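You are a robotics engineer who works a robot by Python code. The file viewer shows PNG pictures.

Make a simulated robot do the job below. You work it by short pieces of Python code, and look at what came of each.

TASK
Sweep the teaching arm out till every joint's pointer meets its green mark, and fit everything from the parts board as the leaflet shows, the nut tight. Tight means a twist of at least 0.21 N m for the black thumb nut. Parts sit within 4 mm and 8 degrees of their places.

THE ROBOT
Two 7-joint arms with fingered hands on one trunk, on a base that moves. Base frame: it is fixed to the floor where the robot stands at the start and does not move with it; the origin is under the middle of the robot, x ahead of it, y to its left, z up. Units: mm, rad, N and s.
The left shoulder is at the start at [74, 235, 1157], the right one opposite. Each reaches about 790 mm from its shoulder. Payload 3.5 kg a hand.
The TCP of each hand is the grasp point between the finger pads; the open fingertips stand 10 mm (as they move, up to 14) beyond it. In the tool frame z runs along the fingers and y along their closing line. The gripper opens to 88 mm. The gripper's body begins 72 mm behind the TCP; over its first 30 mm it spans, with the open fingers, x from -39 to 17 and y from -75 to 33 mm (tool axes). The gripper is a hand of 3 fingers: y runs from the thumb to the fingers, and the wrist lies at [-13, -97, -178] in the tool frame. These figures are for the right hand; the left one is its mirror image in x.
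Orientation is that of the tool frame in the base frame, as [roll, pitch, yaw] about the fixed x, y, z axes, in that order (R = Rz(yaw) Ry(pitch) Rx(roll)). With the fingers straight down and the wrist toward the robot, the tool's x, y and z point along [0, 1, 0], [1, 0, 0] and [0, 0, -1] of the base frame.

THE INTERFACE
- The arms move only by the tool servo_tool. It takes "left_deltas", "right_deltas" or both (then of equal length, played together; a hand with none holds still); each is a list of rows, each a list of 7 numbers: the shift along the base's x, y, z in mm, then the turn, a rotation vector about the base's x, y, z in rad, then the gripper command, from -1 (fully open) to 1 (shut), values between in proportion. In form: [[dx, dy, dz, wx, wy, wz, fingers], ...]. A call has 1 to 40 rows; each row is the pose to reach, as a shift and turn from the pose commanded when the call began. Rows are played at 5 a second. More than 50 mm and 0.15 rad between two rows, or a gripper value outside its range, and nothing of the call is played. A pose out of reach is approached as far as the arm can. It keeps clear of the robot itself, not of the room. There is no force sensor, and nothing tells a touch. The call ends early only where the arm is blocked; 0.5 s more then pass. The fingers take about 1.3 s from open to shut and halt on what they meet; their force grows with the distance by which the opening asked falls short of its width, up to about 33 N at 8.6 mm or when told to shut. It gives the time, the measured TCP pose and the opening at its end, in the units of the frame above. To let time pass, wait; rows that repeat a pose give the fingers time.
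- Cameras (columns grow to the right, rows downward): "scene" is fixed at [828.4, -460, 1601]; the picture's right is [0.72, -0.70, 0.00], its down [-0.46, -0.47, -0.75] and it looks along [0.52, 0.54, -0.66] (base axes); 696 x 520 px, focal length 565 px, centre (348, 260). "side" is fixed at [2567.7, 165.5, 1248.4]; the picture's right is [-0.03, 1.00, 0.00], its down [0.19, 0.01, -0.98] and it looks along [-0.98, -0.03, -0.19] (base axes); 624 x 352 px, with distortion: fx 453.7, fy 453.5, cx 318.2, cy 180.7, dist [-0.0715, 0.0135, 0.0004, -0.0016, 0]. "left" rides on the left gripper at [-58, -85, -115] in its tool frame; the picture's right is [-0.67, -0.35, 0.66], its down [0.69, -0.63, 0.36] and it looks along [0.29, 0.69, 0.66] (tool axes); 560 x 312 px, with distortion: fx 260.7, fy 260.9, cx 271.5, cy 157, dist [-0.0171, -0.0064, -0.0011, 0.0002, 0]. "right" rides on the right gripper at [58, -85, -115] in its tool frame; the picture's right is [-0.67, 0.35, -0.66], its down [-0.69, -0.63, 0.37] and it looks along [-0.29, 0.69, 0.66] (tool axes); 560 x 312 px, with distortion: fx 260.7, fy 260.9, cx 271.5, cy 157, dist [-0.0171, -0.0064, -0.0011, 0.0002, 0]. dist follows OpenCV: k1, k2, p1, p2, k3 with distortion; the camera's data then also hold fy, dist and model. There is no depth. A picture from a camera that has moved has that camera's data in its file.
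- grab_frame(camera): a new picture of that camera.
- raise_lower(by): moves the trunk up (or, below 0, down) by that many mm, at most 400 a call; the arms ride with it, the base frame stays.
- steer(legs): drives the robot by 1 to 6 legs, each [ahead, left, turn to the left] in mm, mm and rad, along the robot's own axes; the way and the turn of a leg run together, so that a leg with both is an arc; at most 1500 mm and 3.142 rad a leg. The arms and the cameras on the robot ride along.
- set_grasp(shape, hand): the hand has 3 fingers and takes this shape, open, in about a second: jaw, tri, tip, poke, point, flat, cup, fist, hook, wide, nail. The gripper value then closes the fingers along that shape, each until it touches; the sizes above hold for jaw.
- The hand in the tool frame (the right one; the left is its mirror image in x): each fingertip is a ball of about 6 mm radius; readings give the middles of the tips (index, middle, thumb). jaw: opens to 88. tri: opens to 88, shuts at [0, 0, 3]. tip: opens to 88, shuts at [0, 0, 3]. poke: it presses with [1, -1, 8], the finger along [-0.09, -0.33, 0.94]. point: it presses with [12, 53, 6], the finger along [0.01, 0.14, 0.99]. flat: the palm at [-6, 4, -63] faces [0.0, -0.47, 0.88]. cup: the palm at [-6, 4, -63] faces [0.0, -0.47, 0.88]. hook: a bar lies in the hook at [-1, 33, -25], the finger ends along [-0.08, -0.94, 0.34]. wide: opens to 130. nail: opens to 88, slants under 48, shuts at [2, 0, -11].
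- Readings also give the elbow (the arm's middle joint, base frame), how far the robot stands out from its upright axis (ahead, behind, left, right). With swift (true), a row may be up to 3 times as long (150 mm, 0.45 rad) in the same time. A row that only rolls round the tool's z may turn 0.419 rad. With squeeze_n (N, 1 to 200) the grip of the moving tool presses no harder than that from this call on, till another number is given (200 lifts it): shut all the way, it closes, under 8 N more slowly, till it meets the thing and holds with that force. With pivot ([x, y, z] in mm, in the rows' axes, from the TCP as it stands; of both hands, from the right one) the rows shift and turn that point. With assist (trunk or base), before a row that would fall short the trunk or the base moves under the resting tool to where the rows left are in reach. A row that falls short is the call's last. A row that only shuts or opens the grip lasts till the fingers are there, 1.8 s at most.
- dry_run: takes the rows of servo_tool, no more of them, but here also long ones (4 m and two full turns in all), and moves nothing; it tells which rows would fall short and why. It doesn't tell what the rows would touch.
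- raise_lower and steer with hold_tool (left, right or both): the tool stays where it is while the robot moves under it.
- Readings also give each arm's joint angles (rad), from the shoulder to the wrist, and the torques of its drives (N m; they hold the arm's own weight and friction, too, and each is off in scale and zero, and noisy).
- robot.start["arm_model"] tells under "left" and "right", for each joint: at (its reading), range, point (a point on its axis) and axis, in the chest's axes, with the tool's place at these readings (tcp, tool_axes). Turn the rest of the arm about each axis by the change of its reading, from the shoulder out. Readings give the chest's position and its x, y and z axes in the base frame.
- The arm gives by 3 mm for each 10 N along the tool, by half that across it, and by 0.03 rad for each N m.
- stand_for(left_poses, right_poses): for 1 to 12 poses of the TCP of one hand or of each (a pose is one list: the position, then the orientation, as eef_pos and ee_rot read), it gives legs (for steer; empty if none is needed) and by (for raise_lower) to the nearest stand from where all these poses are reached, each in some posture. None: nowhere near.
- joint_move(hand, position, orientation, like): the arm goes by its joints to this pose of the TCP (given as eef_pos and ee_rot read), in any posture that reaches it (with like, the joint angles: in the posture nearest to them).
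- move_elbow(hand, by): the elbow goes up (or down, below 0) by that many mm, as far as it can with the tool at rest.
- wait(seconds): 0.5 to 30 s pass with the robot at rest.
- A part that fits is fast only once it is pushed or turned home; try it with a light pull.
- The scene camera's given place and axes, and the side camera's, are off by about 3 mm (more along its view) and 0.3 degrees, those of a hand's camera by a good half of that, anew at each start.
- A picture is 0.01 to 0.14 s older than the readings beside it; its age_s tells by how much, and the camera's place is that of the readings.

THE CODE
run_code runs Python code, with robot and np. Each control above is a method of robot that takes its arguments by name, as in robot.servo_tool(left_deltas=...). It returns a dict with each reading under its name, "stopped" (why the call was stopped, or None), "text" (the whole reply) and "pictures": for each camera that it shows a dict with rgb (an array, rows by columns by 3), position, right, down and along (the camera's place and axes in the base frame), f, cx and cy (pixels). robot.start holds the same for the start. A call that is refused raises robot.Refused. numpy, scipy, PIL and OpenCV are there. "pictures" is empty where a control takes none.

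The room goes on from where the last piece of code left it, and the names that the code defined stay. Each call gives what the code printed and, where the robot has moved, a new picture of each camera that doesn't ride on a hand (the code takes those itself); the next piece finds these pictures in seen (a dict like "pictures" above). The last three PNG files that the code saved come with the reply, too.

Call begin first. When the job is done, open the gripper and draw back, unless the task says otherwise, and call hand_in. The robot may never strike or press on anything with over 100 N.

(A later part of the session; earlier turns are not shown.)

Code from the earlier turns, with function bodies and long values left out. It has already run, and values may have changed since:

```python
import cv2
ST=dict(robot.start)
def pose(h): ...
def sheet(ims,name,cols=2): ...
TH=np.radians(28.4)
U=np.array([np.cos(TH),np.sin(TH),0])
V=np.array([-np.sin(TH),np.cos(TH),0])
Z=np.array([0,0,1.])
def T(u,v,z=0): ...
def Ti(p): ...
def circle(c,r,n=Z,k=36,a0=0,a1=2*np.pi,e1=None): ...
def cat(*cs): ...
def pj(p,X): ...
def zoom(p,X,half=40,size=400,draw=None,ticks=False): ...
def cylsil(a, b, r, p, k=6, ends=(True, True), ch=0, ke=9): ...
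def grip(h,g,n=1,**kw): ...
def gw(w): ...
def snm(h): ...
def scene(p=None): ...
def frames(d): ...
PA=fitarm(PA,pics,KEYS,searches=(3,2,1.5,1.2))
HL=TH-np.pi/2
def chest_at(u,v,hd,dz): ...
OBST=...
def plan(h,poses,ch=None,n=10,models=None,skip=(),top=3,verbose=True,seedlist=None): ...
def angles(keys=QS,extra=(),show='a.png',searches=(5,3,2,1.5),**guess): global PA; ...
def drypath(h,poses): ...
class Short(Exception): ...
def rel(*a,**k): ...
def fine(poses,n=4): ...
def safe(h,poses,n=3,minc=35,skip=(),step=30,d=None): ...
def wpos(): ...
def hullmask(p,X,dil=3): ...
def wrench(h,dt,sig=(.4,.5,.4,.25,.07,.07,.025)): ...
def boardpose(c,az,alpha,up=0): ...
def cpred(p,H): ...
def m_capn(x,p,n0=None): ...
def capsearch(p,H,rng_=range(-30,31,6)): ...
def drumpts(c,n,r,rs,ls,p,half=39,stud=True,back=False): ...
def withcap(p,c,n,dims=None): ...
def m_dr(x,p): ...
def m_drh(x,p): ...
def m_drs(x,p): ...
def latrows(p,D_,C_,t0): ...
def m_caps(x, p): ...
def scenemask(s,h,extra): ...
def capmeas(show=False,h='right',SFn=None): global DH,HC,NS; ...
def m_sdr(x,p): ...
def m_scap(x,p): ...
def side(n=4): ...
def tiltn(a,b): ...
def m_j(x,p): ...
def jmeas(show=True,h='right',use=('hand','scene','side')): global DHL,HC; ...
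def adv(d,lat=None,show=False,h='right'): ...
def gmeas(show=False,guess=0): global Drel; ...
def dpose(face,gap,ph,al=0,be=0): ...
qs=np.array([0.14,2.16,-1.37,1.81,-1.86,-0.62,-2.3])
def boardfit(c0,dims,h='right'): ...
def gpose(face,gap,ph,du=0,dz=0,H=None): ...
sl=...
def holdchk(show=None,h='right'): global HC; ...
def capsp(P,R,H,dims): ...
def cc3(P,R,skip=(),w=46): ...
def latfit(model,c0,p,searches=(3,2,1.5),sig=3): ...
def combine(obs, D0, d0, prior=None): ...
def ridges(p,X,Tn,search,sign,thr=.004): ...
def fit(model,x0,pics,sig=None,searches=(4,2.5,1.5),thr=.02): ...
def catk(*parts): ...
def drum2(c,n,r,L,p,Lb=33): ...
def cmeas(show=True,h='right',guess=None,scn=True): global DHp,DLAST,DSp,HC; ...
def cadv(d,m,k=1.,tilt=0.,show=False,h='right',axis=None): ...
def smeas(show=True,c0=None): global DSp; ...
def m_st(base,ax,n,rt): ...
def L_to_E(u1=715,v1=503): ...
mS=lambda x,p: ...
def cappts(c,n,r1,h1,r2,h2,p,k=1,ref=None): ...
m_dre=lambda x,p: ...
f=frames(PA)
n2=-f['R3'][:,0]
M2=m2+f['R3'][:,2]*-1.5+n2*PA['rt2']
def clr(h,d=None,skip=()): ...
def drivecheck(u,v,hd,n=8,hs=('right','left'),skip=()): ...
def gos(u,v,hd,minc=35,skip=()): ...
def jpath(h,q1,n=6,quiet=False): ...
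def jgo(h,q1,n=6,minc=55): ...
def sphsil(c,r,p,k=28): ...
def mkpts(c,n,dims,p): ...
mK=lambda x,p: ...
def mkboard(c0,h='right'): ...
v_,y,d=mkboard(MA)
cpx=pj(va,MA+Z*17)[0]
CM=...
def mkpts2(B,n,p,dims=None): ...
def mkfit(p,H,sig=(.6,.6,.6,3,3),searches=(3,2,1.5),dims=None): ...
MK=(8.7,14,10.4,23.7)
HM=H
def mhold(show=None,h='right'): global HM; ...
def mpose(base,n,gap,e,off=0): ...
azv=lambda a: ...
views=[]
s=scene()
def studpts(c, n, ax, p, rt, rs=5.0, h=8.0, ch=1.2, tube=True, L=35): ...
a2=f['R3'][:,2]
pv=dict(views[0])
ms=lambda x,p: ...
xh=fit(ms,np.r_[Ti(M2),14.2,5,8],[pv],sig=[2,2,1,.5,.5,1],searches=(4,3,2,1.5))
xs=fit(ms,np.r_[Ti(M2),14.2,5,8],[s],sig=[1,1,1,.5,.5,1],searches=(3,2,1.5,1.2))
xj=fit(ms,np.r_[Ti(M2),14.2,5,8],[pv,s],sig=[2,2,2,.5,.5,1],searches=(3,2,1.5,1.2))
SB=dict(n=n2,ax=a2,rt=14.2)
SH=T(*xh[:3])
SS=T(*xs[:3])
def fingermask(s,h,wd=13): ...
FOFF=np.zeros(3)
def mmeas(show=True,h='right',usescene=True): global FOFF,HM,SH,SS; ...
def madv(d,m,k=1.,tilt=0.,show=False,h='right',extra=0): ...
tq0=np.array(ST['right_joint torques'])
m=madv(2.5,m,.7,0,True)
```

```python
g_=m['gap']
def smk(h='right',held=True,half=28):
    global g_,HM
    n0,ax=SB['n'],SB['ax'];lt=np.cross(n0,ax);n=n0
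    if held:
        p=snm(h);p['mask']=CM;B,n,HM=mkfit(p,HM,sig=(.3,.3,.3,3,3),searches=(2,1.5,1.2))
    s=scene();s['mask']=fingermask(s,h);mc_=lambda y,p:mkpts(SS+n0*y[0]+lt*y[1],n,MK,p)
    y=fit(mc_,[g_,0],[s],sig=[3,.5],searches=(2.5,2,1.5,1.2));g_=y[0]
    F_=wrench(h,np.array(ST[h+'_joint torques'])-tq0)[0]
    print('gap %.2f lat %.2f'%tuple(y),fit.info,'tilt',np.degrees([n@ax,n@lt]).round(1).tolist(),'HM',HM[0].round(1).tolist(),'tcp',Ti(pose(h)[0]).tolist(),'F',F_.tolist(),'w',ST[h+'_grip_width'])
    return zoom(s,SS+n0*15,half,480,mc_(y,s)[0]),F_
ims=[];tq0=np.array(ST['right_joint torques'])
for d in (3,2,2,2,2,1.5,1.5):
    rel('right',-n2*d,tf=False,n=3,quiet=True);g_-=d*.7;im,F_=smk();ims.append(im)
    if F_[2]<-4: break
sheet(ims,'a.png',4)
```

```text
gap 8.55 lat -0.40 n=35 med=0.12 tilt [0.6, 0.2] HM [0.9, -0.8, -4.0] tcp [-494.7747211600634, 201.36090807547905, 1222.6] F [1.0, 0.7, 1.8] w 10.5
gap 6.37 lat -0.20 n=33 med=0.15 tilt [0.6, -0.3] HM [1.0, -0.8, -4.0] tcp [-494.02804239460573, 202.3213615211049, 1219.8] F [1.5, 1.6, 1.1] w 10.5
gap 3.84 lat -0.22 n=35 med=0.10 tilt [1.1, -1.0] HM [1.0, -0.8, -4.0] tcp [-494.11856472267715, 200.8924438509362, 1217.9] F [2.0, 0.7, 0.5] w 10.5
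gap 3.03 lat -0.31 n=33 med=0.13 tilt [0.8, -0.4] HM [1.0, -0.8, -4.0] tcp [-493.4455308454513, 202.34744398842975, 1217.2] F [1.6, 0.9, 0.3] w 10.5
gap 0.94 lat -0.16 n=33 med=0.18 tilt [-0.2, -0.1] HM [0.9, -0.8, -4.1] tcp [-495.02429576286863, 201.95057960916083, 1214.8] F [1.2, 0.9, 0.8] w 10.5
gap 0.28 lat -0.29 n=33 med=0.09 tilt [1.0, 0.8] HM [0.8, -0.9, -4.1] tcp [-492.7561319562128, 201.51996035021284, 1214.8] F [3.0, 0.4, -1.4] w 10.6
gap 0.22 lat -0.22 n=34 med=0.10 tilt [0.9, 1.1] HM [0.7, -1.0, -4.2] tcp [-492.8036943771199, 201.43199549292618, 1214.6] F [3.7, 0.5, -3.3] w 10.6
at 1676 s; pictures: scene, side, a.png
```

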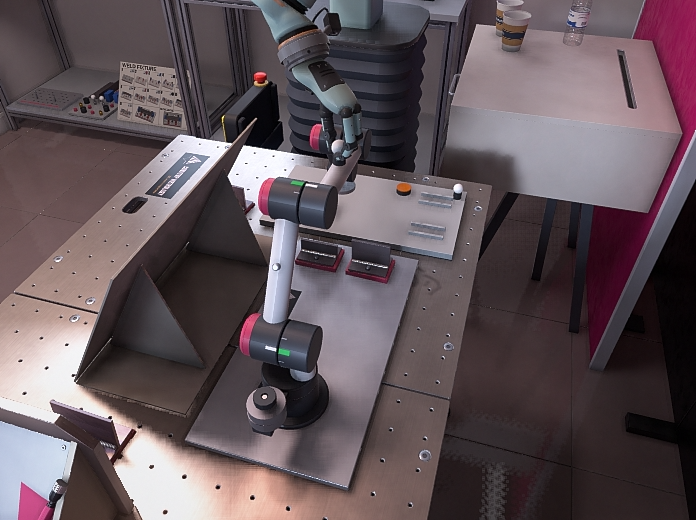

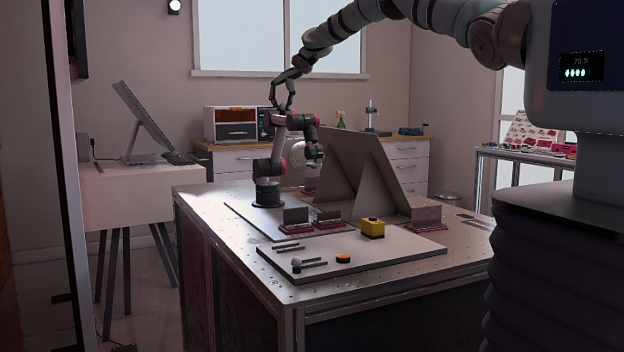

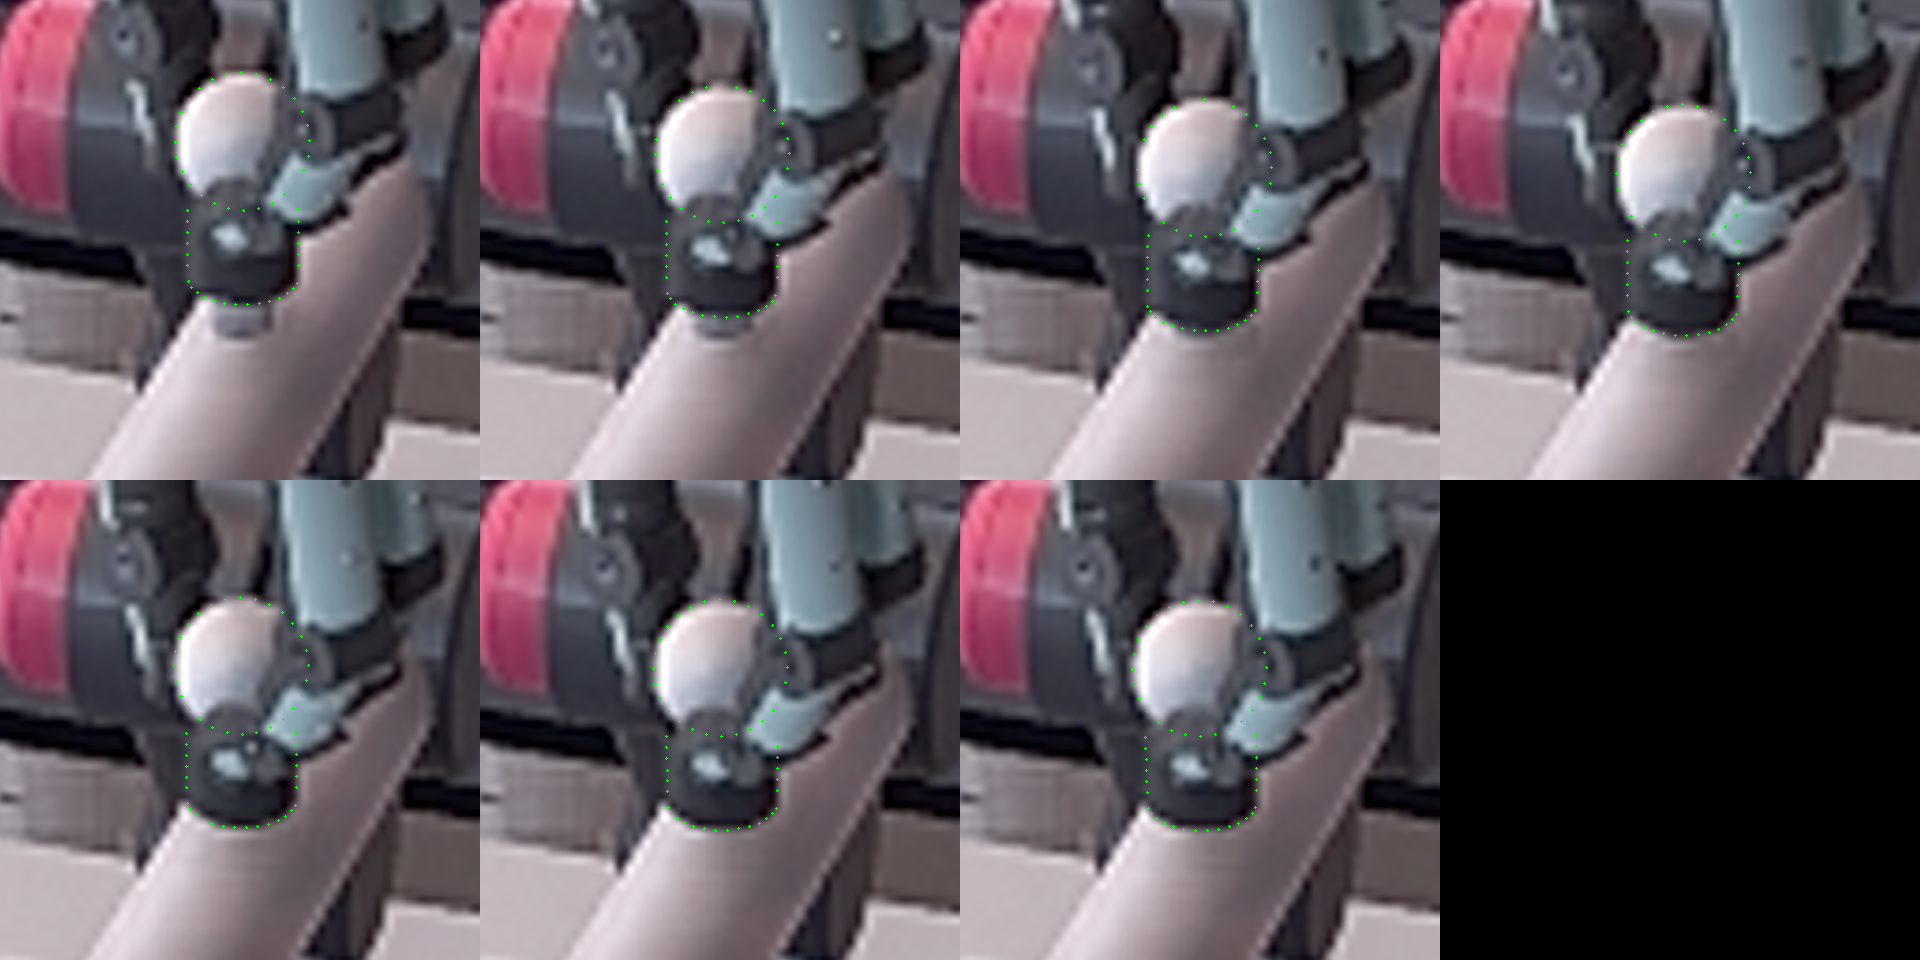

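```python
tot=2.3;ims=[]
for d in (1,1,1):
    rel('right',-n2*d,tf=False,n=2,quiet=True);tot+=d;im,F_=smk()
    if F_[2]<-6.5: break
ims.append(im)
rel('right',n2*(tot-.5),tf=False,n=3,quiet=True);im,F_=smk()
grip('right',gw(28),n=4,squeeze_n=200);im,F_=smk(held=False);ims.append(im)
grip('right',1,n=10,squeeze_n=1.2);tq0=np.array(ST['right_joint torques']);im,F_=smk(held=False)
for k in range(3):
    rel('right',n2*1.3,tf=False,n=3,quiet=True);im,F_=smk(held=False)
    if F_[2]>3: break
ims.append(im);sheet(ims,'a.png',3)
```

```text
gap 0.22 lat -0.19 n=35 med=0.09 tilt [0.9, 0.9] HM [0.6, -0.9, -4.3] tcp [-492.8036943771199, 201.43199549292618, 1214.3] F [4.9, 0.5, -5.3] w 10.7
gap 0.23 lat -0.19 n=33 med=0.10 tilt [0.8, 1.0] HM [0.5, -0.9, -4.4] tcp [-494.3062569355206, 202.01706451286537, 1212.8] F [4.9, -0.2, -8.0] w 10.8
gap 0.23 lat -0.21 n=33 med=0.08 tilt [0.8, 1.1] HM [0.6, -1.0, -4.3] tcp [-494.2586945146136, 202.105029370152, 1213.1] F [3.6, -0.4, -0.1] w 10.7
gap 0.30 lat 0.13 n=34 med=0.13 tilt [0.0, -0.0] HM [0.6, -1.0, -4.3] tcp [-493.3601234589495, 200.82340147644695, 1213.5] F [0.5, 0.5, 0.8] w 28.3
gap 0.33 lat 0.09 n=34 med=0.16 tilt [0.0, -0.0] HM [0.6, -1.0, -4.3] tcp [-493.4552483007635, 200.64747176187362, 1213.4] F [0.0, 0.0, 0.0] w 11.6
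gap 0.38 lat 0.07 n=33 med=0.14 tilt [0.0, -0.0] HM [0.6, -1.0, -4.3] tcp [-493.89967510093936, 202.13827182200416, 1214.9] F [-1.0, 0.4, 2.3] w 11.3
gap 0.42 lat 0.03 n=33 med=0.14 tilt [0.0, -0.0] HM [0.6, -1.0, -4.3] tcp [-494.52974907100077, 202.02422449739268, 1215.9] F [0.2, 0.7, 4.6] w 10.8
at 1685 s; pictures: scene, side, a.png
```

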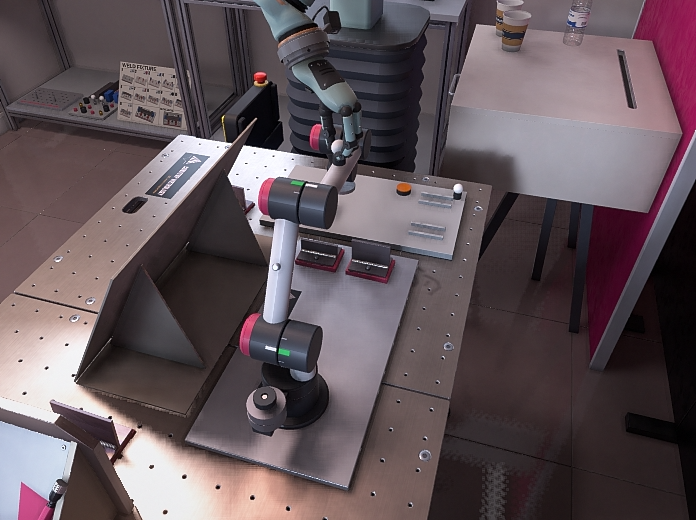

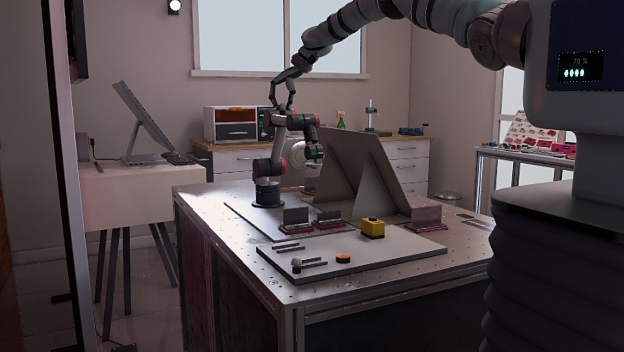

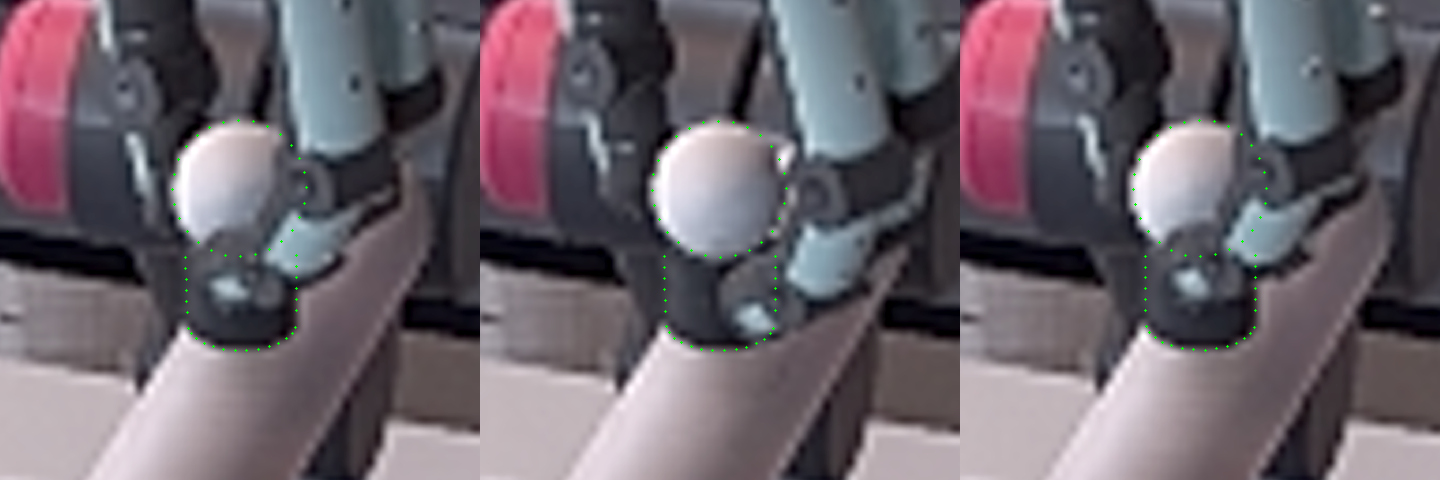

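```python
rel('right',-n2*2,tf=False,n=2,quiet=True)
grip('right',gw(40),n=4,squeeze_n=200);im,F_=smk(held=False)
rel('right',(0,0,30),n=5);im,F_=smk(held=False)
OBST['mk2']=(tuple(Ti(SS+n2*17)),(11,11,18))
rel('right',(25,0,25),n=4)
angles(['q1','q2','q3','q4'],show=None);PB_=dict(PA)
MB=T(-92,66,895.2)
for u0,v0 in ((480,403),(540,420)):
  for az in (90,110,130):
    print(u0,v0,az,end=' ');r=plan('right',[boardpose(MB,az,0,170),boardpose(MB,az,0,75),boardpose(MB,az,0,22)],chest_at(u0,v0,HL,200),models=[PA]*3,top=1,skip=['mkB'],seedlist=[qs])
print(drivecheck(600,450,HL))
```

```text
gap 0.28 lat 0.21 n=37 med=0.14 tilt [0.0, -0.0] HM [0.6, -1.0, -4.3] tcp [-493.5667381545902, 202.7540258230108, 1213.8] F [-0.9, -0.7, 0.2] w 38.2
right T [-494.4  202.3 1243.2] rpy [-3.141, 0.008, -0.112] w 38.2 stop None
gap 0.19 lat 0.19 n=47 med=0.18 tilt [0.0, -0.0] HM [0.6, -1.0, -4.3] tcp [-494.3870618082797, 202.28811906925264, 1243.2] F [-0.8, 0.6, 0.7] w 38.2
right T [-468.9  203.4 1269.3] rpy [3.141, 0.008, -0.114] w 38.2 stop None
{'q1': 0.3, 'q2': 31.7, 'q3': 59.4, 'q4': 60.4, 'q5': 0, 'q6': 30} n=444 med=0.36
480 403 90   margin 0.44 (51, 'rails1', 'knuckle') [-0.04, 2.12, -0.84, 1.82, -2.17, -0.24, -2.05] -> [0.13, 1.62, -0.96, 1.54, -2.27, -0.08, -2.34] elbowT [ -28.  314. 1478.]
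480 403 110   margin 0.14 (50, 'rails1', 'knuckle') [-0.34, 2.11, -0.57, 1.65, -2.47, -0.58, -1.84] -> [0.54, 1.62, -1.49, 1.38, -2.57, -0.47, -2.03] elbowT [ -31.  301. 1468.]
480 403 130   none
540 420 90   none
540 420 110   margin 0.01 (50, 'rails1', 'knuckle') [1.71, 1.87, -2.51, 1.33, -2.85, -0.77, -1.52] -> [0.89, 1.46, -2.06, 0.99, -2.25, -0.83, -1.94] elbowT [  12.  317. 1428.]
540 420 130   margin 0.14 (50, 'rails1', 'knuckle') [1.41, 1.76, -2.26, 1.12, -2.72, -1.15, -1.65] -> [0.84, 1.33, -2.05, 0.67, -2.3, -1.23, -1.87] elbowT [  13.  288. 1410.]
drive clearance (34, 'mk2', 'tip')
34
at 1691 s; pictures: scene, side
```

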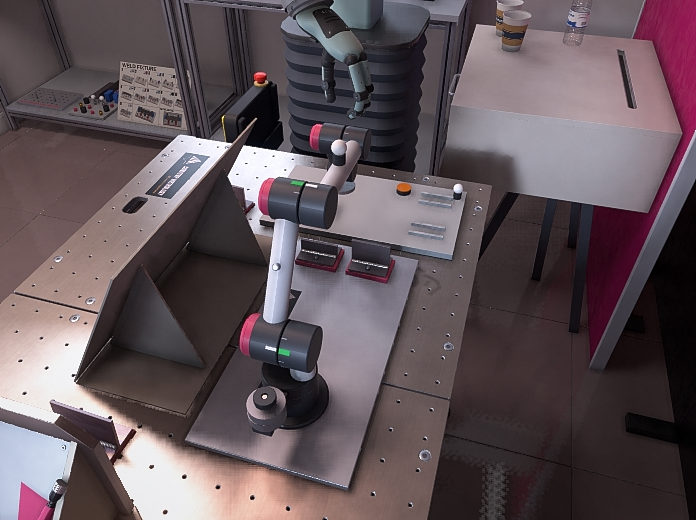

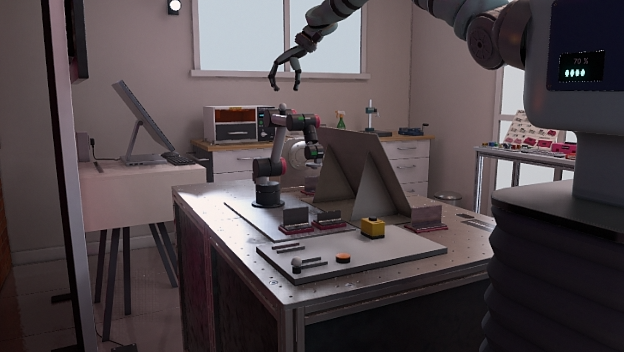

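```python
gos(620,470,HL,30)
HB=HL+np.radians(25)
r=plan('right',[boardpose(MB,110,0,170),boardpose(MB,110,0,75),boardpose(MB,110,0,22)],chest_at(490,487,HB,200),models=[PA]*3,top=1,skip=['mkB'],seedlist=[qs]);QP=r[0][2]
jgo('right',QP,n=4)
gos(620,487,HB);gos(490,487,HB)
views=[]
for du,dv,up in ((0,40,90),(0,0,55)):
    tg=boardpose(MB+U*du+V*dv,110,0,up);safe('right',[tg],n=2,minc=20,skip=['mkB']);views.append(snm('right'))
y=fit(lambda y,p:mkpts(T(*y),Z,MK,p),Ti(MB),views,sig=[4,4,.02],searches=(6,4,3,2,1.5));print(y,fit.info);MB=T(*y)
sheet([zoom(v,MB+Z*17,50,640,mkpts(MB,Z,MK,v)[0]) for v in views],'a.png',2)
```

```text
drive clearance (34, 'mk2', 'tip')
base [2131.2, 787.7, -1.081] T [616.9 469.8   0. ] None t 1693.0
  margin 0.50 (50, 'rails1', 'knuckle') [0.0, 2.06, -1.57, 1.44, -1.77, -1.07, -2.01] -> [0.02, 1.63, -1.52, 1.11, -1.78, -0.95, -2.14] elbowT [  47.  208. 1460.]
joint path clearance (163, 'scanner', 'tip')
right T [ -90.   341.6 1094.9] rpy [2.999, -0.013, 0.4] w 38.2 stop None
[-0.093, 2.061, -1.504, 1.438, -1.717, -1.107, -2.021] (168, 'scanner', 'tip')
drive clearance (168, 'scanner', 'tip')
base [2130.4, 805.4, -0.643] T [624.6 485.8   0. ] None t 1700.4
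drive clearance (152, 'mkB', 'tip')
base [2012.8, 747.0, -0.641] T [493.4 490.3   0. ] stopped in leg 1: the robot was blocked (the scanner: something stands in the base's way); the commanded pose is now the measured one t 1706.2
Traceback (most recent call last):
  File "code300", line 5, in <module>
    gos(620,487,HB);gos(490,487,HB)
                    ~~~^^^^^^^^^^^^
  File "code287", line 15, in gos
    go(u,v,hd)
    ~~^^^^^^^^
  File "code127", line 4, in go
    if r['stopped']: raise Short('drive stopped '+str(r['stopped']))
                     ^^^^^^^^^^^^^^^^^^^^^^^^^^^^^^^^^^^^^^^^^^^^^^^
Short: drive stopped stopped in leg 1: the robot was blocked (the scanner: something stands in the base's way); the commanded pose is now the measured one
at 1706 s; pictures: scene, side
```

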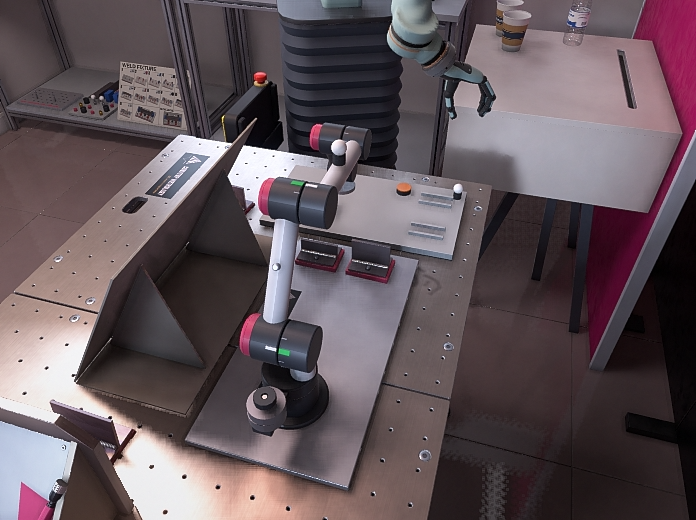

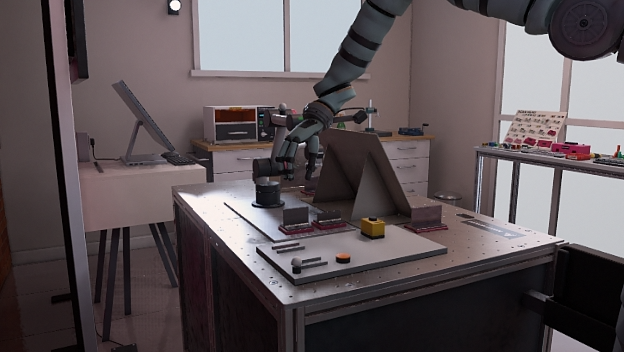

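```python
gos(515,478,HB)
views=[]
for du,dv,up in ((0,40,90),(0,0,55)):
    tg=boardpose(MB+U*du+V*dv,110,0,up);safe('right',[tg],n=2,minc=20,skip=['mkB']);views.append(snm('right'))
y=fit(lambda y,p:mkpts(T(*y),Z,MK,p),Ti(MB),views,sig=[4,4,.02],searches=(6,4,3,2,1.5));print(y,fit.info);MB=T(*y)
sheet([zoom(v,MB+Z*17,50,640,mkpts(MB,Z,MK,v)[0]) for v in views],'a.png',2)
```

```text
drive clearance (151, 'mkB', 'tip')
base [2033.7, 746.5, -0.638] T [511.5 480.    0. ] None t 1707.6
   [-82.0, 84.0, 1041.0] (126, 'rails1', 'tip') elb [39.0, 241.0, 1441.0] mg 0.63
   [-92.0, 106.0, 990.0] (74, 'rails1', 'tip') elb [27.0, 245.0, 1398.0] mg 0.76
[-0.134, 1.803, -1.517, 1.267, -1.803, -0.991, -2.121]
   [-92.0, 83.0, 972.0] (55, 'rails1', 'tip') elb [29.0, 241.0, 1378.0] mg 0.83
   [-93.0, 68.0, 951.0] (38, 'rails1', 'tip') elb [27.0, 238.0, 1352.0] mg 0.90
[-0.037, 1.653, -1.499, 1.063, -1.958, -0.913, -2.004]
[-93.9  64.2 895.2] n=91 med=0.40
at 1711 s; pictures: scene, side, a.png
```

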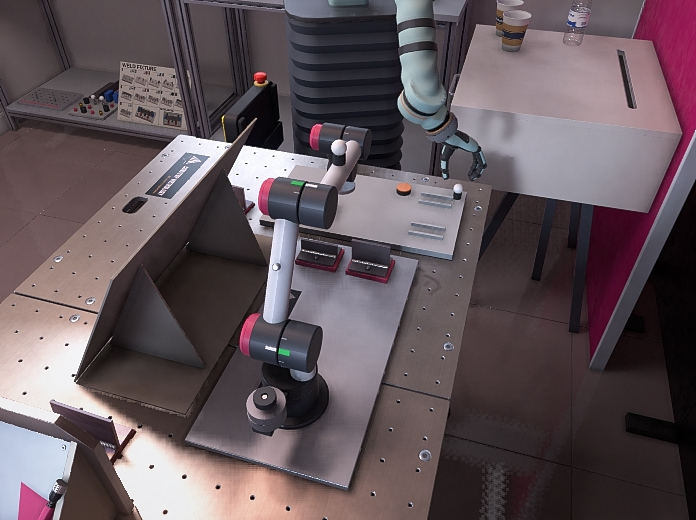

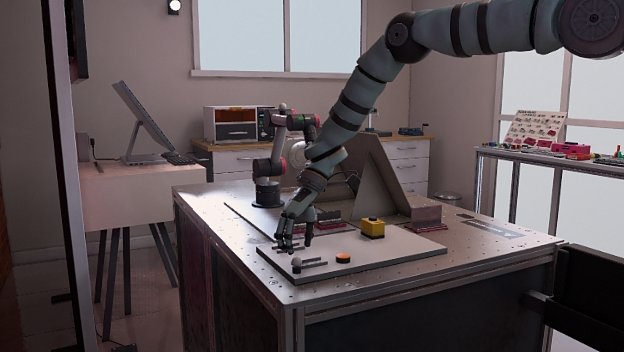

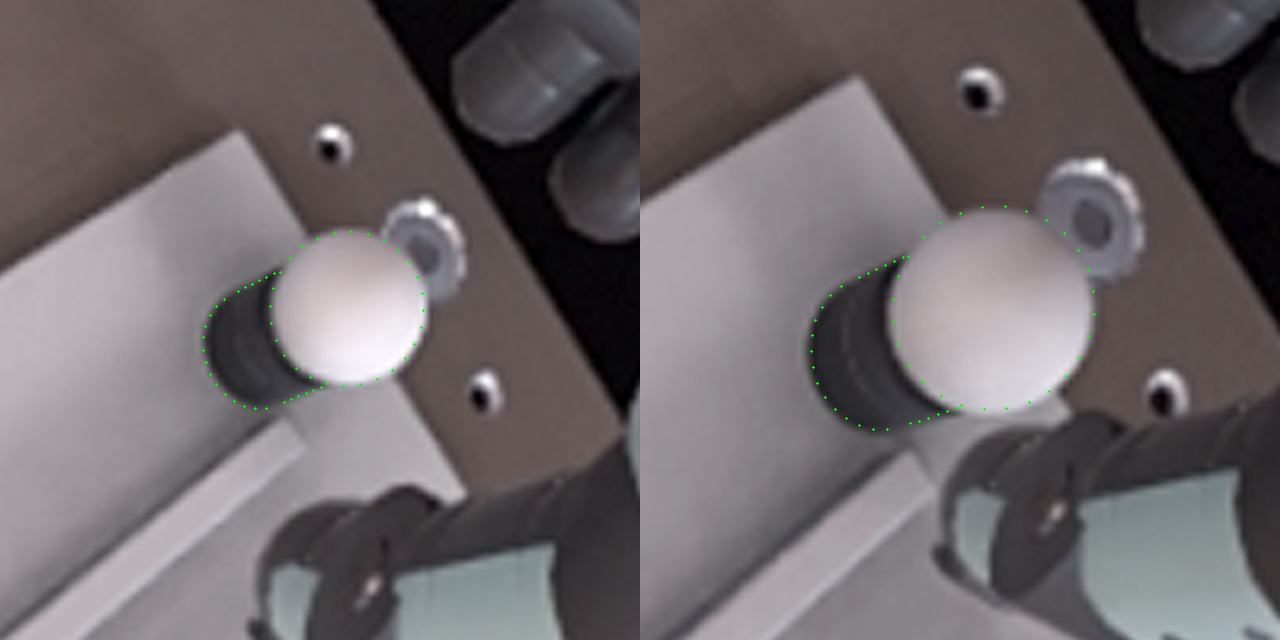

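```python
grip('right',gw(36),n=2)
safe('right',[boardpose(MB,110,0,42)],n=1,minc=10,skip=['mkB'],step=10)
v_,y,d=mkboard(MB)
rel('right',(d[0],d[1],-9),n=3,hold=1)
v_,y,d=mkboard(MB)
if np.hypot(d[0],d[1])>2.5: raise Short('off')
rel('right',(d[0],d[1],d[2]+25),n=4,hold=1);v_,y,d=mkboard(MB)
if np.hypot(d[0],d[1])>1.5: raise Short('off')
grip('right',1,n=8,squeeze_n=4);print(np.array(ST['right_fingertips']),ST['right_grip_width']);va=snm('right')
grip('right',1,n=4,squeeze_n=10)
rel('right',(0,0,16),n=4);HM=(np.array([0.3,0,-1.]),np.array([0,0,-1.]));vb,B,n=mhold()
sheet([zoom(v_,cpx,50,600),zoom(va,cpx,50,600),zoom(vb,cpx,50,600,mkpts2(B,n,vb)[0])],'a.png',3)
```

```text
[-95.0, 65.0, 941.0] (27, 'rails1', 'tip') elb [27.0, 240.0, 1340.0] mg 0.90
[-0.031, 1.607, -1.497, 1.002, -1.967, -0.925, -1.984]
marker [-94.4  65.4 895.2] n=35 med=0.20 rel tcp [  0.4   0.6 -45.8]
right T [-93.5  64.3 933.8] rpy [3.136, -0.001, 0.847] w 35.3 stop None
marker [-93.4  63.2 895.2] n=32 med=0.18 rel tcp [ -1.   -0.8 -38.3]
right T [-93.7  63.9 919.9] rpy [3.136, 0.001, 0.845] w 35.3 stop None
marker [-94.1  64.  895.2] n=25 med=0.18 rel tcp [ -0.4   0.4 -24.7]
[[  6.4  12.3   3.6]
 [ -7.4  10.9   3.2]
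 [ -0.1 -13.7   2.9]] 11.1
right T [-94.8  63.8 934.7] rpy [3.136, 0.001, 0.845] w 9.3 stop None
hold [0.7, 0.4, -1.8] tilt [3.7, 2.0] n=35 med=0.11 w 9.3
at 1719 s; pictures: scene, side, a.png
```

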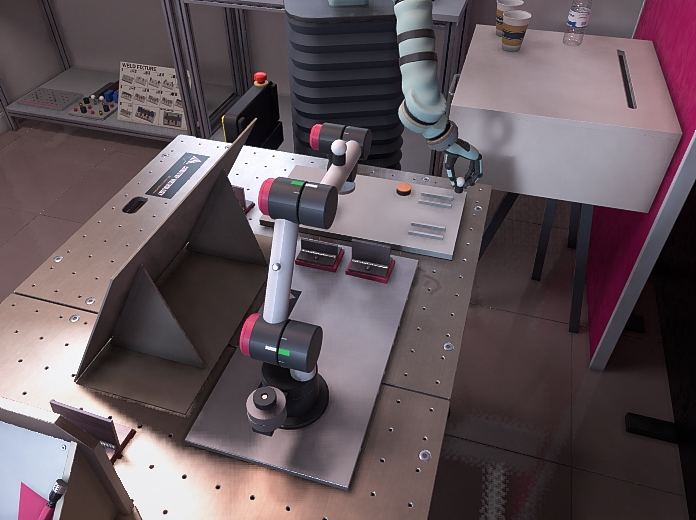

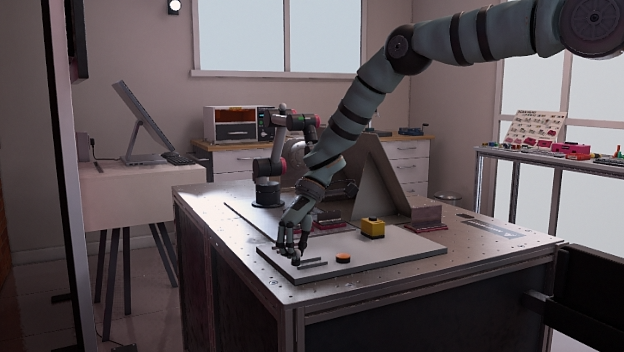

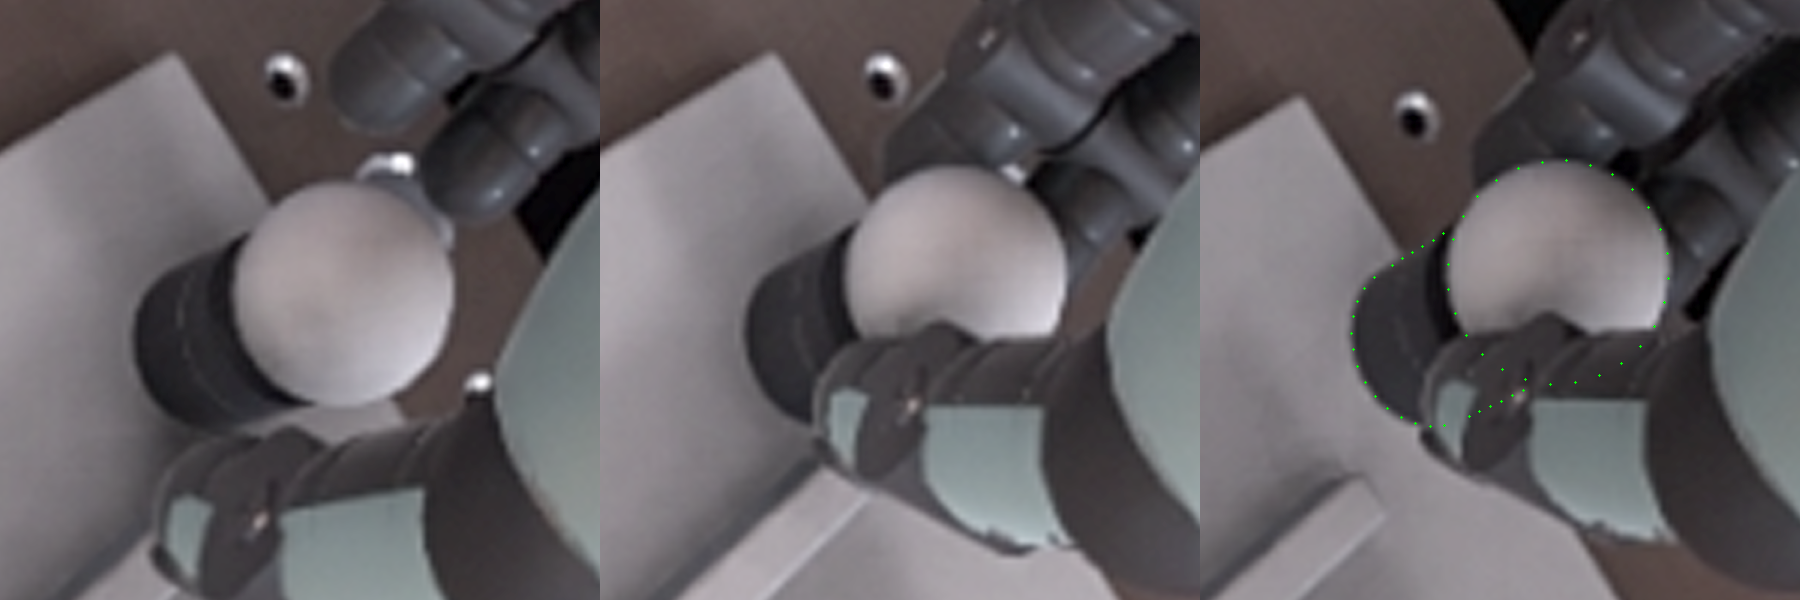

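```python
del OBST['mkB']
safe('right',[boardpose(MB+U*10,110,0,110),boardpose(MB+U*20,110,0,200)],n=2,minc=15,step=20)
_=mhold()
f=frames(PA);VK=f['Y'];a1=f['R2'][:,2];n1=-f['R2'][:,0];M1=(f['S']+f['E'])/2+VK*PA['y1']+a1*9.5+n1*PA['rt1'];print(Ti(M1))
e1v=lambda a:VK*np.cos(np.radians(a))+a1*np.sin(np.radians(a))
sl3=sl+[qs,np.array([-0.03,2.2,-1.84,1.58,-1.21,-1.29,1.2]),np.array([0.5,2.1,-1.6,1.2,-1,-.5,-1.5]),np.array([1,2.1,-1.6,1.2,1.3,-1,-2.5])]
for u0,v0 in ((-940,1090),(-860,1090),(-860,1130)):
    for a in (20,45):
        print(u0,v0,a);plan('right',[mpose(M1,n1,70,e1v(a)),mpose(M1,n1,30,e1v(a)),mpose(M1,n1,0,e1v(a))],chest_at(u0,v0,TH,200),models=[PA]*3,top=2,skip=['m1'],seedlist=sl3)
```

```text
[-89.0, 65.0, 972.0] (59, 'rails1', 'tip') elb [30.0, 241.0, 1374.0] mg 0.84
   [-83.0, 65.0, 1009.0] (96, 'rails1', 'tip') elb [31.0, 239.0, 1409.0] mg 0.72
   [-79.0, 65.0, 1053.0] (141, 'rails1', 'tip') elb [44.0, 239.0, 1451.0] mg 0.58
   [-73.0, 62.0, 1098.0] (187, 'rails1', 'tip') elb [53.0, 247.0, 1487.0] mg 0.46
[-0.059, 2.107, -1.473, 1.45, -1.967, -0.949, -1.909]
hold [1.0, 0.4, -2.2] tilt [3.1, 5.0] n=34 med=0.13 w 8.0
[-634.4  240.6 1116. ]
-940 1090 20
  margin 0.52 (51, 'leaflet', 'ring') [0.02, 2.05, -1.4, 1.29, -1.19, -0.58, -0.64] -> [0.11, 1.91, -1.25, 1.19, -1.16, -0.35, -0.93] elbowT [-870.  569. 1455.]
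  margin 0.43 (51, 'leaflet', 'ring') [0.94, 2.07, -2.14, 1.27, -1.41, -0.44, -0.72] -> [0.8, 1.91, -1.95, 1.18, -1.19, -0.37, -0.91] elbowT [-898.  568. 1450.]
-940 1090 45
  margin 0.49 (58, 't1', 'knuckle') [0.82, 2.08, -1.91, 1.18, 0.16, 0.38, -2.41] -> [0.68, 1.92, -1.7, 1.08, -0.07, 0.31, -2.11] elbowT [-893.  570. 1456.]
  margin 0.33 (58, 't1', 'knuckle') [0.14, 2.07, -1.41, 1.18, 0.58, 0.44, -2.68] -> [0.08, 1.92, -1.1, 1.07, -0.07, 0.31, -2.08] elbowT [-871.  572. 1462.]
-860 1090 20
  margin 0.53 (51, 'leaflet', 'ring') [-0.08, 2.03, -1.59, 1.29, -1.08, -0.89, -0.48] -> [0.0, 1.96, -1.44, 1.25, -1.1, -0.65, -0.7] elbowT [-796.  567. 1451.]
  margin 0.43 (51, 'leaflet', 'ring') [0.6, 2.06, -2.14, 1.28, -1.23, -0.79, -0.52] -> [0.5, 1.96, -1.91, 1.25, -1.15, -0.64, -0.71] elbowT [-814.  568. 1454.]
-860 1090 45
  margin 0.48 (58, 't1', 'knuckle') [-0.14, 2.08, -1.49, 1.21, -1.72, -0.72, 0.35] -> [-0.11, 2.0, -1.27, 1.17, -2.02, -0.46, 0.41] elbowT [-789.  573. 1464.]
  margin 0.45 (58, 't1', 'knuckle') [0.71, 2.12, -2.09, 1.2, -2.14, -0.57, 0.45] -> [0.53, 2.0, -1.82, 1.17, -2.21, -0.42, 0.48] elbowT [-823.  574. 1466.]
-860 1130 20
  margin 0.66 (51, 'leaflet', 'ring') [-0.09, 1.9, -1.58, 1.0, -1.26, -0.85, -0.25] -> [0.04, 1.83, -1.46, 0.95, -1.42, -0.61, -0.38] elbowT [-804.  595. 1415.]
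  margin 0.53 (51, 'leaflet', 'ring') [0.36, 1.9, -2.04, 0.99, -1.26, -0.87, -0.24] -> [0.36, 1.82, -1.83, 0.95, -1.36, -0.65, -0.37] elbowT [-800.  595. 1413.]
-860 1130 45
  margin 0.49 (58, 't1', 'knuckle') [-0.11, 1.93, -1.49, 0.88, -1.94, -0.79, 0.64] -> [0.07, 1.84, -1.38, 0.83, -2.38, -0.59, 0.8] elbowT [-801.  597. 1422.]
  margin 0.52 (58, 't1', 'knuckle') [0.46, 1.93, -2.04, 0.87, -1.98, -0.8, 0.64] -> [0.47, 1.84, -1.85, 0.83, -2.26, -0.62, 0.75] elbowT [-799.  597. 1421.]
at 1724 s; pictures: scene, side
```

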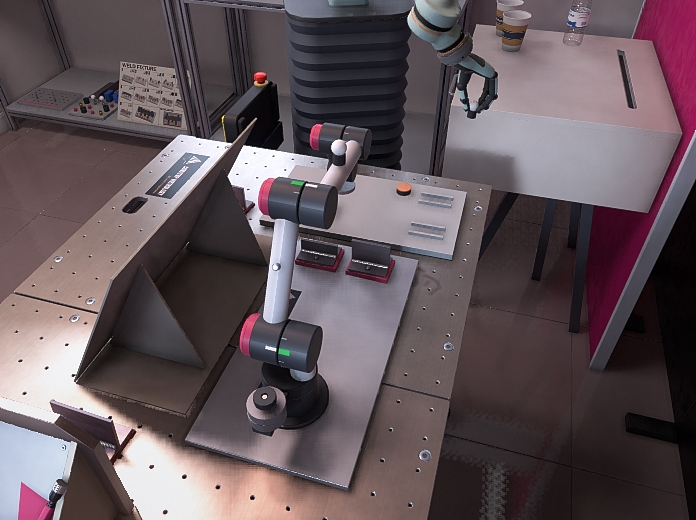

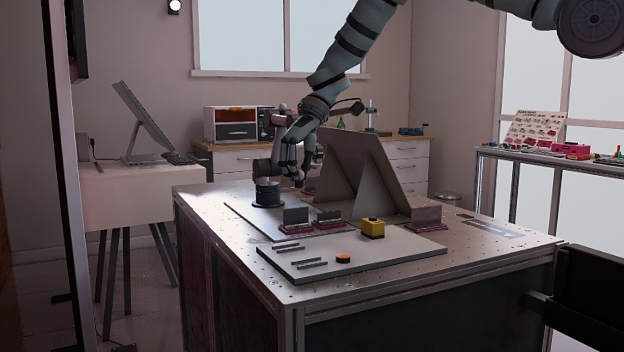

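```python
print(np.array(ST['right_fingertips']))
grip('right',1,n=3,squeeze_n=7);_=mhold();print(np.array(ST['right_fingertips']))
gos(715,503,HB);gos(715,503,HL);_=mhold()
r=plan('right',[mpose(M1,n1,70,e1v(40),Z*100),mpose(M1,n1,70,e1v(40)),mpose(M1,n1,0,e1v(40))],chest_at(-830,1120,TH,200),models=[PA]*3,top=1,skip=['m1'],seedlist=[np.array([-0.11,1.93,-1.49,0.88,-1.94,-0.79,0.64])]);QM=r[0][2]
jgo('right',QM,n=6);_=mhold('a.png');print(np.array(ST['right_fingertips']))
```

```text
[[  7.6  11.    4.4]
 [ -7.6   8.3   2.8]
 [ -0.7 -11.3   2.7]]
hold [0.9, 0.2, -2.5] tilt [1.8, 3.8] n=35 med=0.17 w 9.3
[[  8.3  10.2   2.7]
 [ -7.6   8.3   2.8]
 [ -0.7 -11.3   2.7]]
drive clearance (186, 'rails1', 'tip')
base [2206.8, 862.2, -0.637] T [718.8 499.4   0. ] None t 1726.9
drive clearance (206, 'board', 'tip')
base [2201.3, 866.2, -1.077] T [715.9 505.5   0. ] None t 1729.1
hold [0.7, -0.2, -2.5] tilt [1.5, 1.7] n=35 med=0.17 w 8.6
  margin 0.50 (59, 't1', 'knuckle') [-0.23, 2.07, -1.69, 0.88, -1.56, -1.17, 0.66] -> [-0.06, 1.85, -1.43, 0.88, -1.94, -0.72, 0.45] elbowT [-765.  601. 1461.]
joint path clearance (180, 'leaflet', 'knuckle')
right T [-167.3  421.5 1284.6] rpy [-2.18, -0.787, -2.229] w 9.0 stop None
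[-0.195, 2.065, -1.726, 0.88, -1.567, -1.182, 0.663] (192, 'leaflet', 'tip')
hold [0.3, 0.3, -3.1] tilt [1.7, 1.9] n=35 med=0.11 w 9.0
[[  6.9  10.4   3.3]
 [ -6.5   9.4   2.4]
 [ -1.  -12.5   2.8]]
at 1735 s; pictures: scene, side, a.png
```

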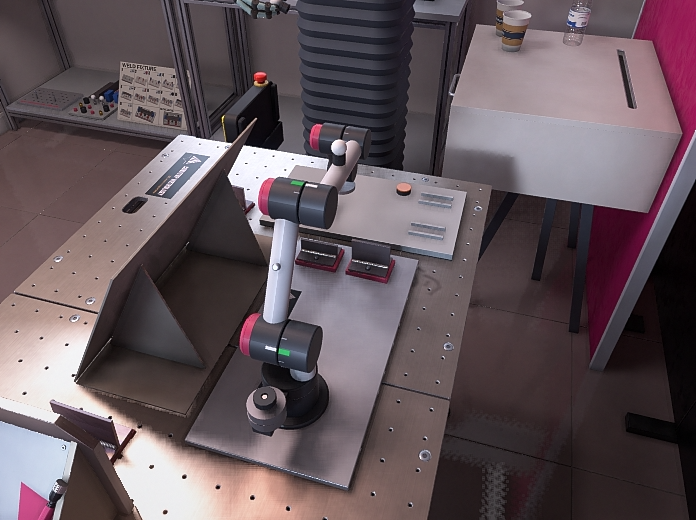

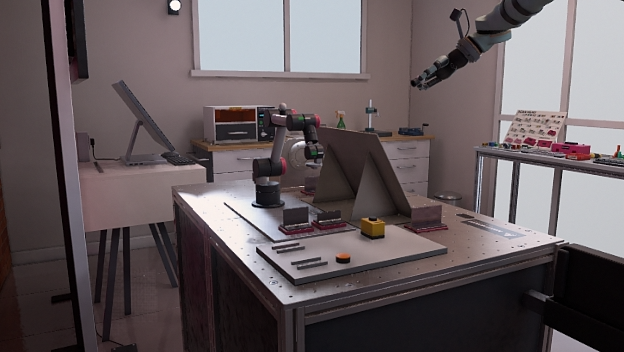

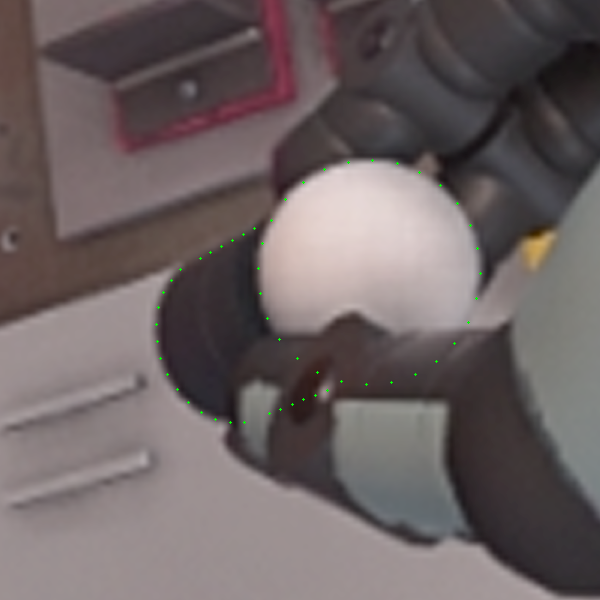

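```python
gos(720,1330,HL,60);gos(720,1330,TH,60);gos(-200,1330,TH,60);gos(-830,1330,TH,60);_=mhold()
gos(-830,1120,TH,50);_=mhold()
angles(['q1','q2','q3','q4'],show=None);PB_=dict(PA)
f=frames(PA);VK=f['Y'];a1=f['R2'][:,2];n1=-f['R2'][:,0];M1=(f['S']+f['E'])/2+VK*PA['y1']+a1*9.5+n1*PA['rt1'];print(Ti(M1))
tg=[mpose(M1,n1,70,e1v(40),Z*50),mpose(M1,n1,60,e1v(40)),mpose(M1,n1,40,e1v(40))];print(drypath('right',fine([pose('right')]+tg,3)))
views=[]
for t_ in tg:
    safe('right',[t_],n=2,minc=20,skip=['m1'],step=12);v,B,n=mhold();views.append(v)
s=scene();sd=side()
sheet([zoom(views[1],cpx-[20,-5],70,600),zoom(v,cpx-[20,-5],70,600),zoom(s,M1+n1*20,42,600),zoom(sd,M1+n1*20,25,600)],'a.png',2)
```

```text
drive clearance (187, 'leaflet', 'tip')
base [1811.2, 1593.4, -1.088] T [ 718.6 1330.8    0. ] None t 1739.8
drive clearance (386, 'table', 'tip')
base [1816.8, 1598.4, 0.517] T [ 725.9 1332.5    0. ] None t 1744.3
drive clearance (187, 'leaflet', 'body')
base [989.4, 1154.9, 0.494] T [-212.8 1335.9    0. ] None t 1749.4
drive clearance (124, 'leaflet', 'tip')
base [453.5, 857.1, 0.485] T [-825.9 1328.8    0. ] None t 1753.5
hold [1.1, 0.4, -3.7] tilt [-0.6, 0.9] n=36 med=0.28 w 9.8
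drive clearance (120, 'leaflet', 'tip')
base [549.3, 674.1, 0.492] T [-828.6 1122.3    0. ] None t 1756.1
hold [1.1, 0.3, -3.8] tilt [-0.2, 1.5] n=36 med=0.16 w 9.8
{'q1': 0.4, 'q2': 31.8, 'q3': 59.4, 'q4': 59.5, 'q5': 0, 'q6': 30} n=447 med=0.36
[-634.3  240.6 1116. ]
every row is in reach
   [-727.0, 242.0, 1250.0] (126, 'capM', 'tip') elb [-818.0, 603.0, 1466.0] mg 0.53
   [-711.0, 241.0, 1211.0] (100, 'capM', 'tip') elb [-820.0, 595.0, 1456.0] mg 0.58
[-0.208, 1.986, -1.456, 0.869, -2.018, -0.878, 0.63]
hold [1.0, 0.2, -4.1] tilt [-0.6, 1.7] n=36 med=0.15 w 9.1
   [-706.0, 241.0, 1184.0] (90, 't1', 'tip') elb [-818.0, 592.0, 1440.0] mg 0.63
   [-703.0, 241.0, 1157.0] (74, 't1', 'tip') elb [-822.0, 589.0, 1421.0] mg 0.69
[-0.178, 1.878, -1.407, 0.841, -2.079, -0.771, 0.553]
hold [1.4, 0.0, -4.0] tilt [-0.7, 0.7] n=36 med=0.16 w 9.2
   [-695.0, 241.0, 1154.0] (64, 't1', 'tip') elb [-821.0, 586.0, 1419.0] mg 0.70
   [-685.0, 242.0, 1147.0] (52, 't1', 'tip') elb [-819.0, 588.0, 1413.0] mg 0.65
[-0.119, 1.845, -1.377, 0.813, -2.211, -0.728, 0.618]
hold [1.3, 0.1, -4.4] tilt [-1.1, 1.4] n=36 med=0.13 w 9.6
at 1762 s; pictures: scene, side, a.png
```

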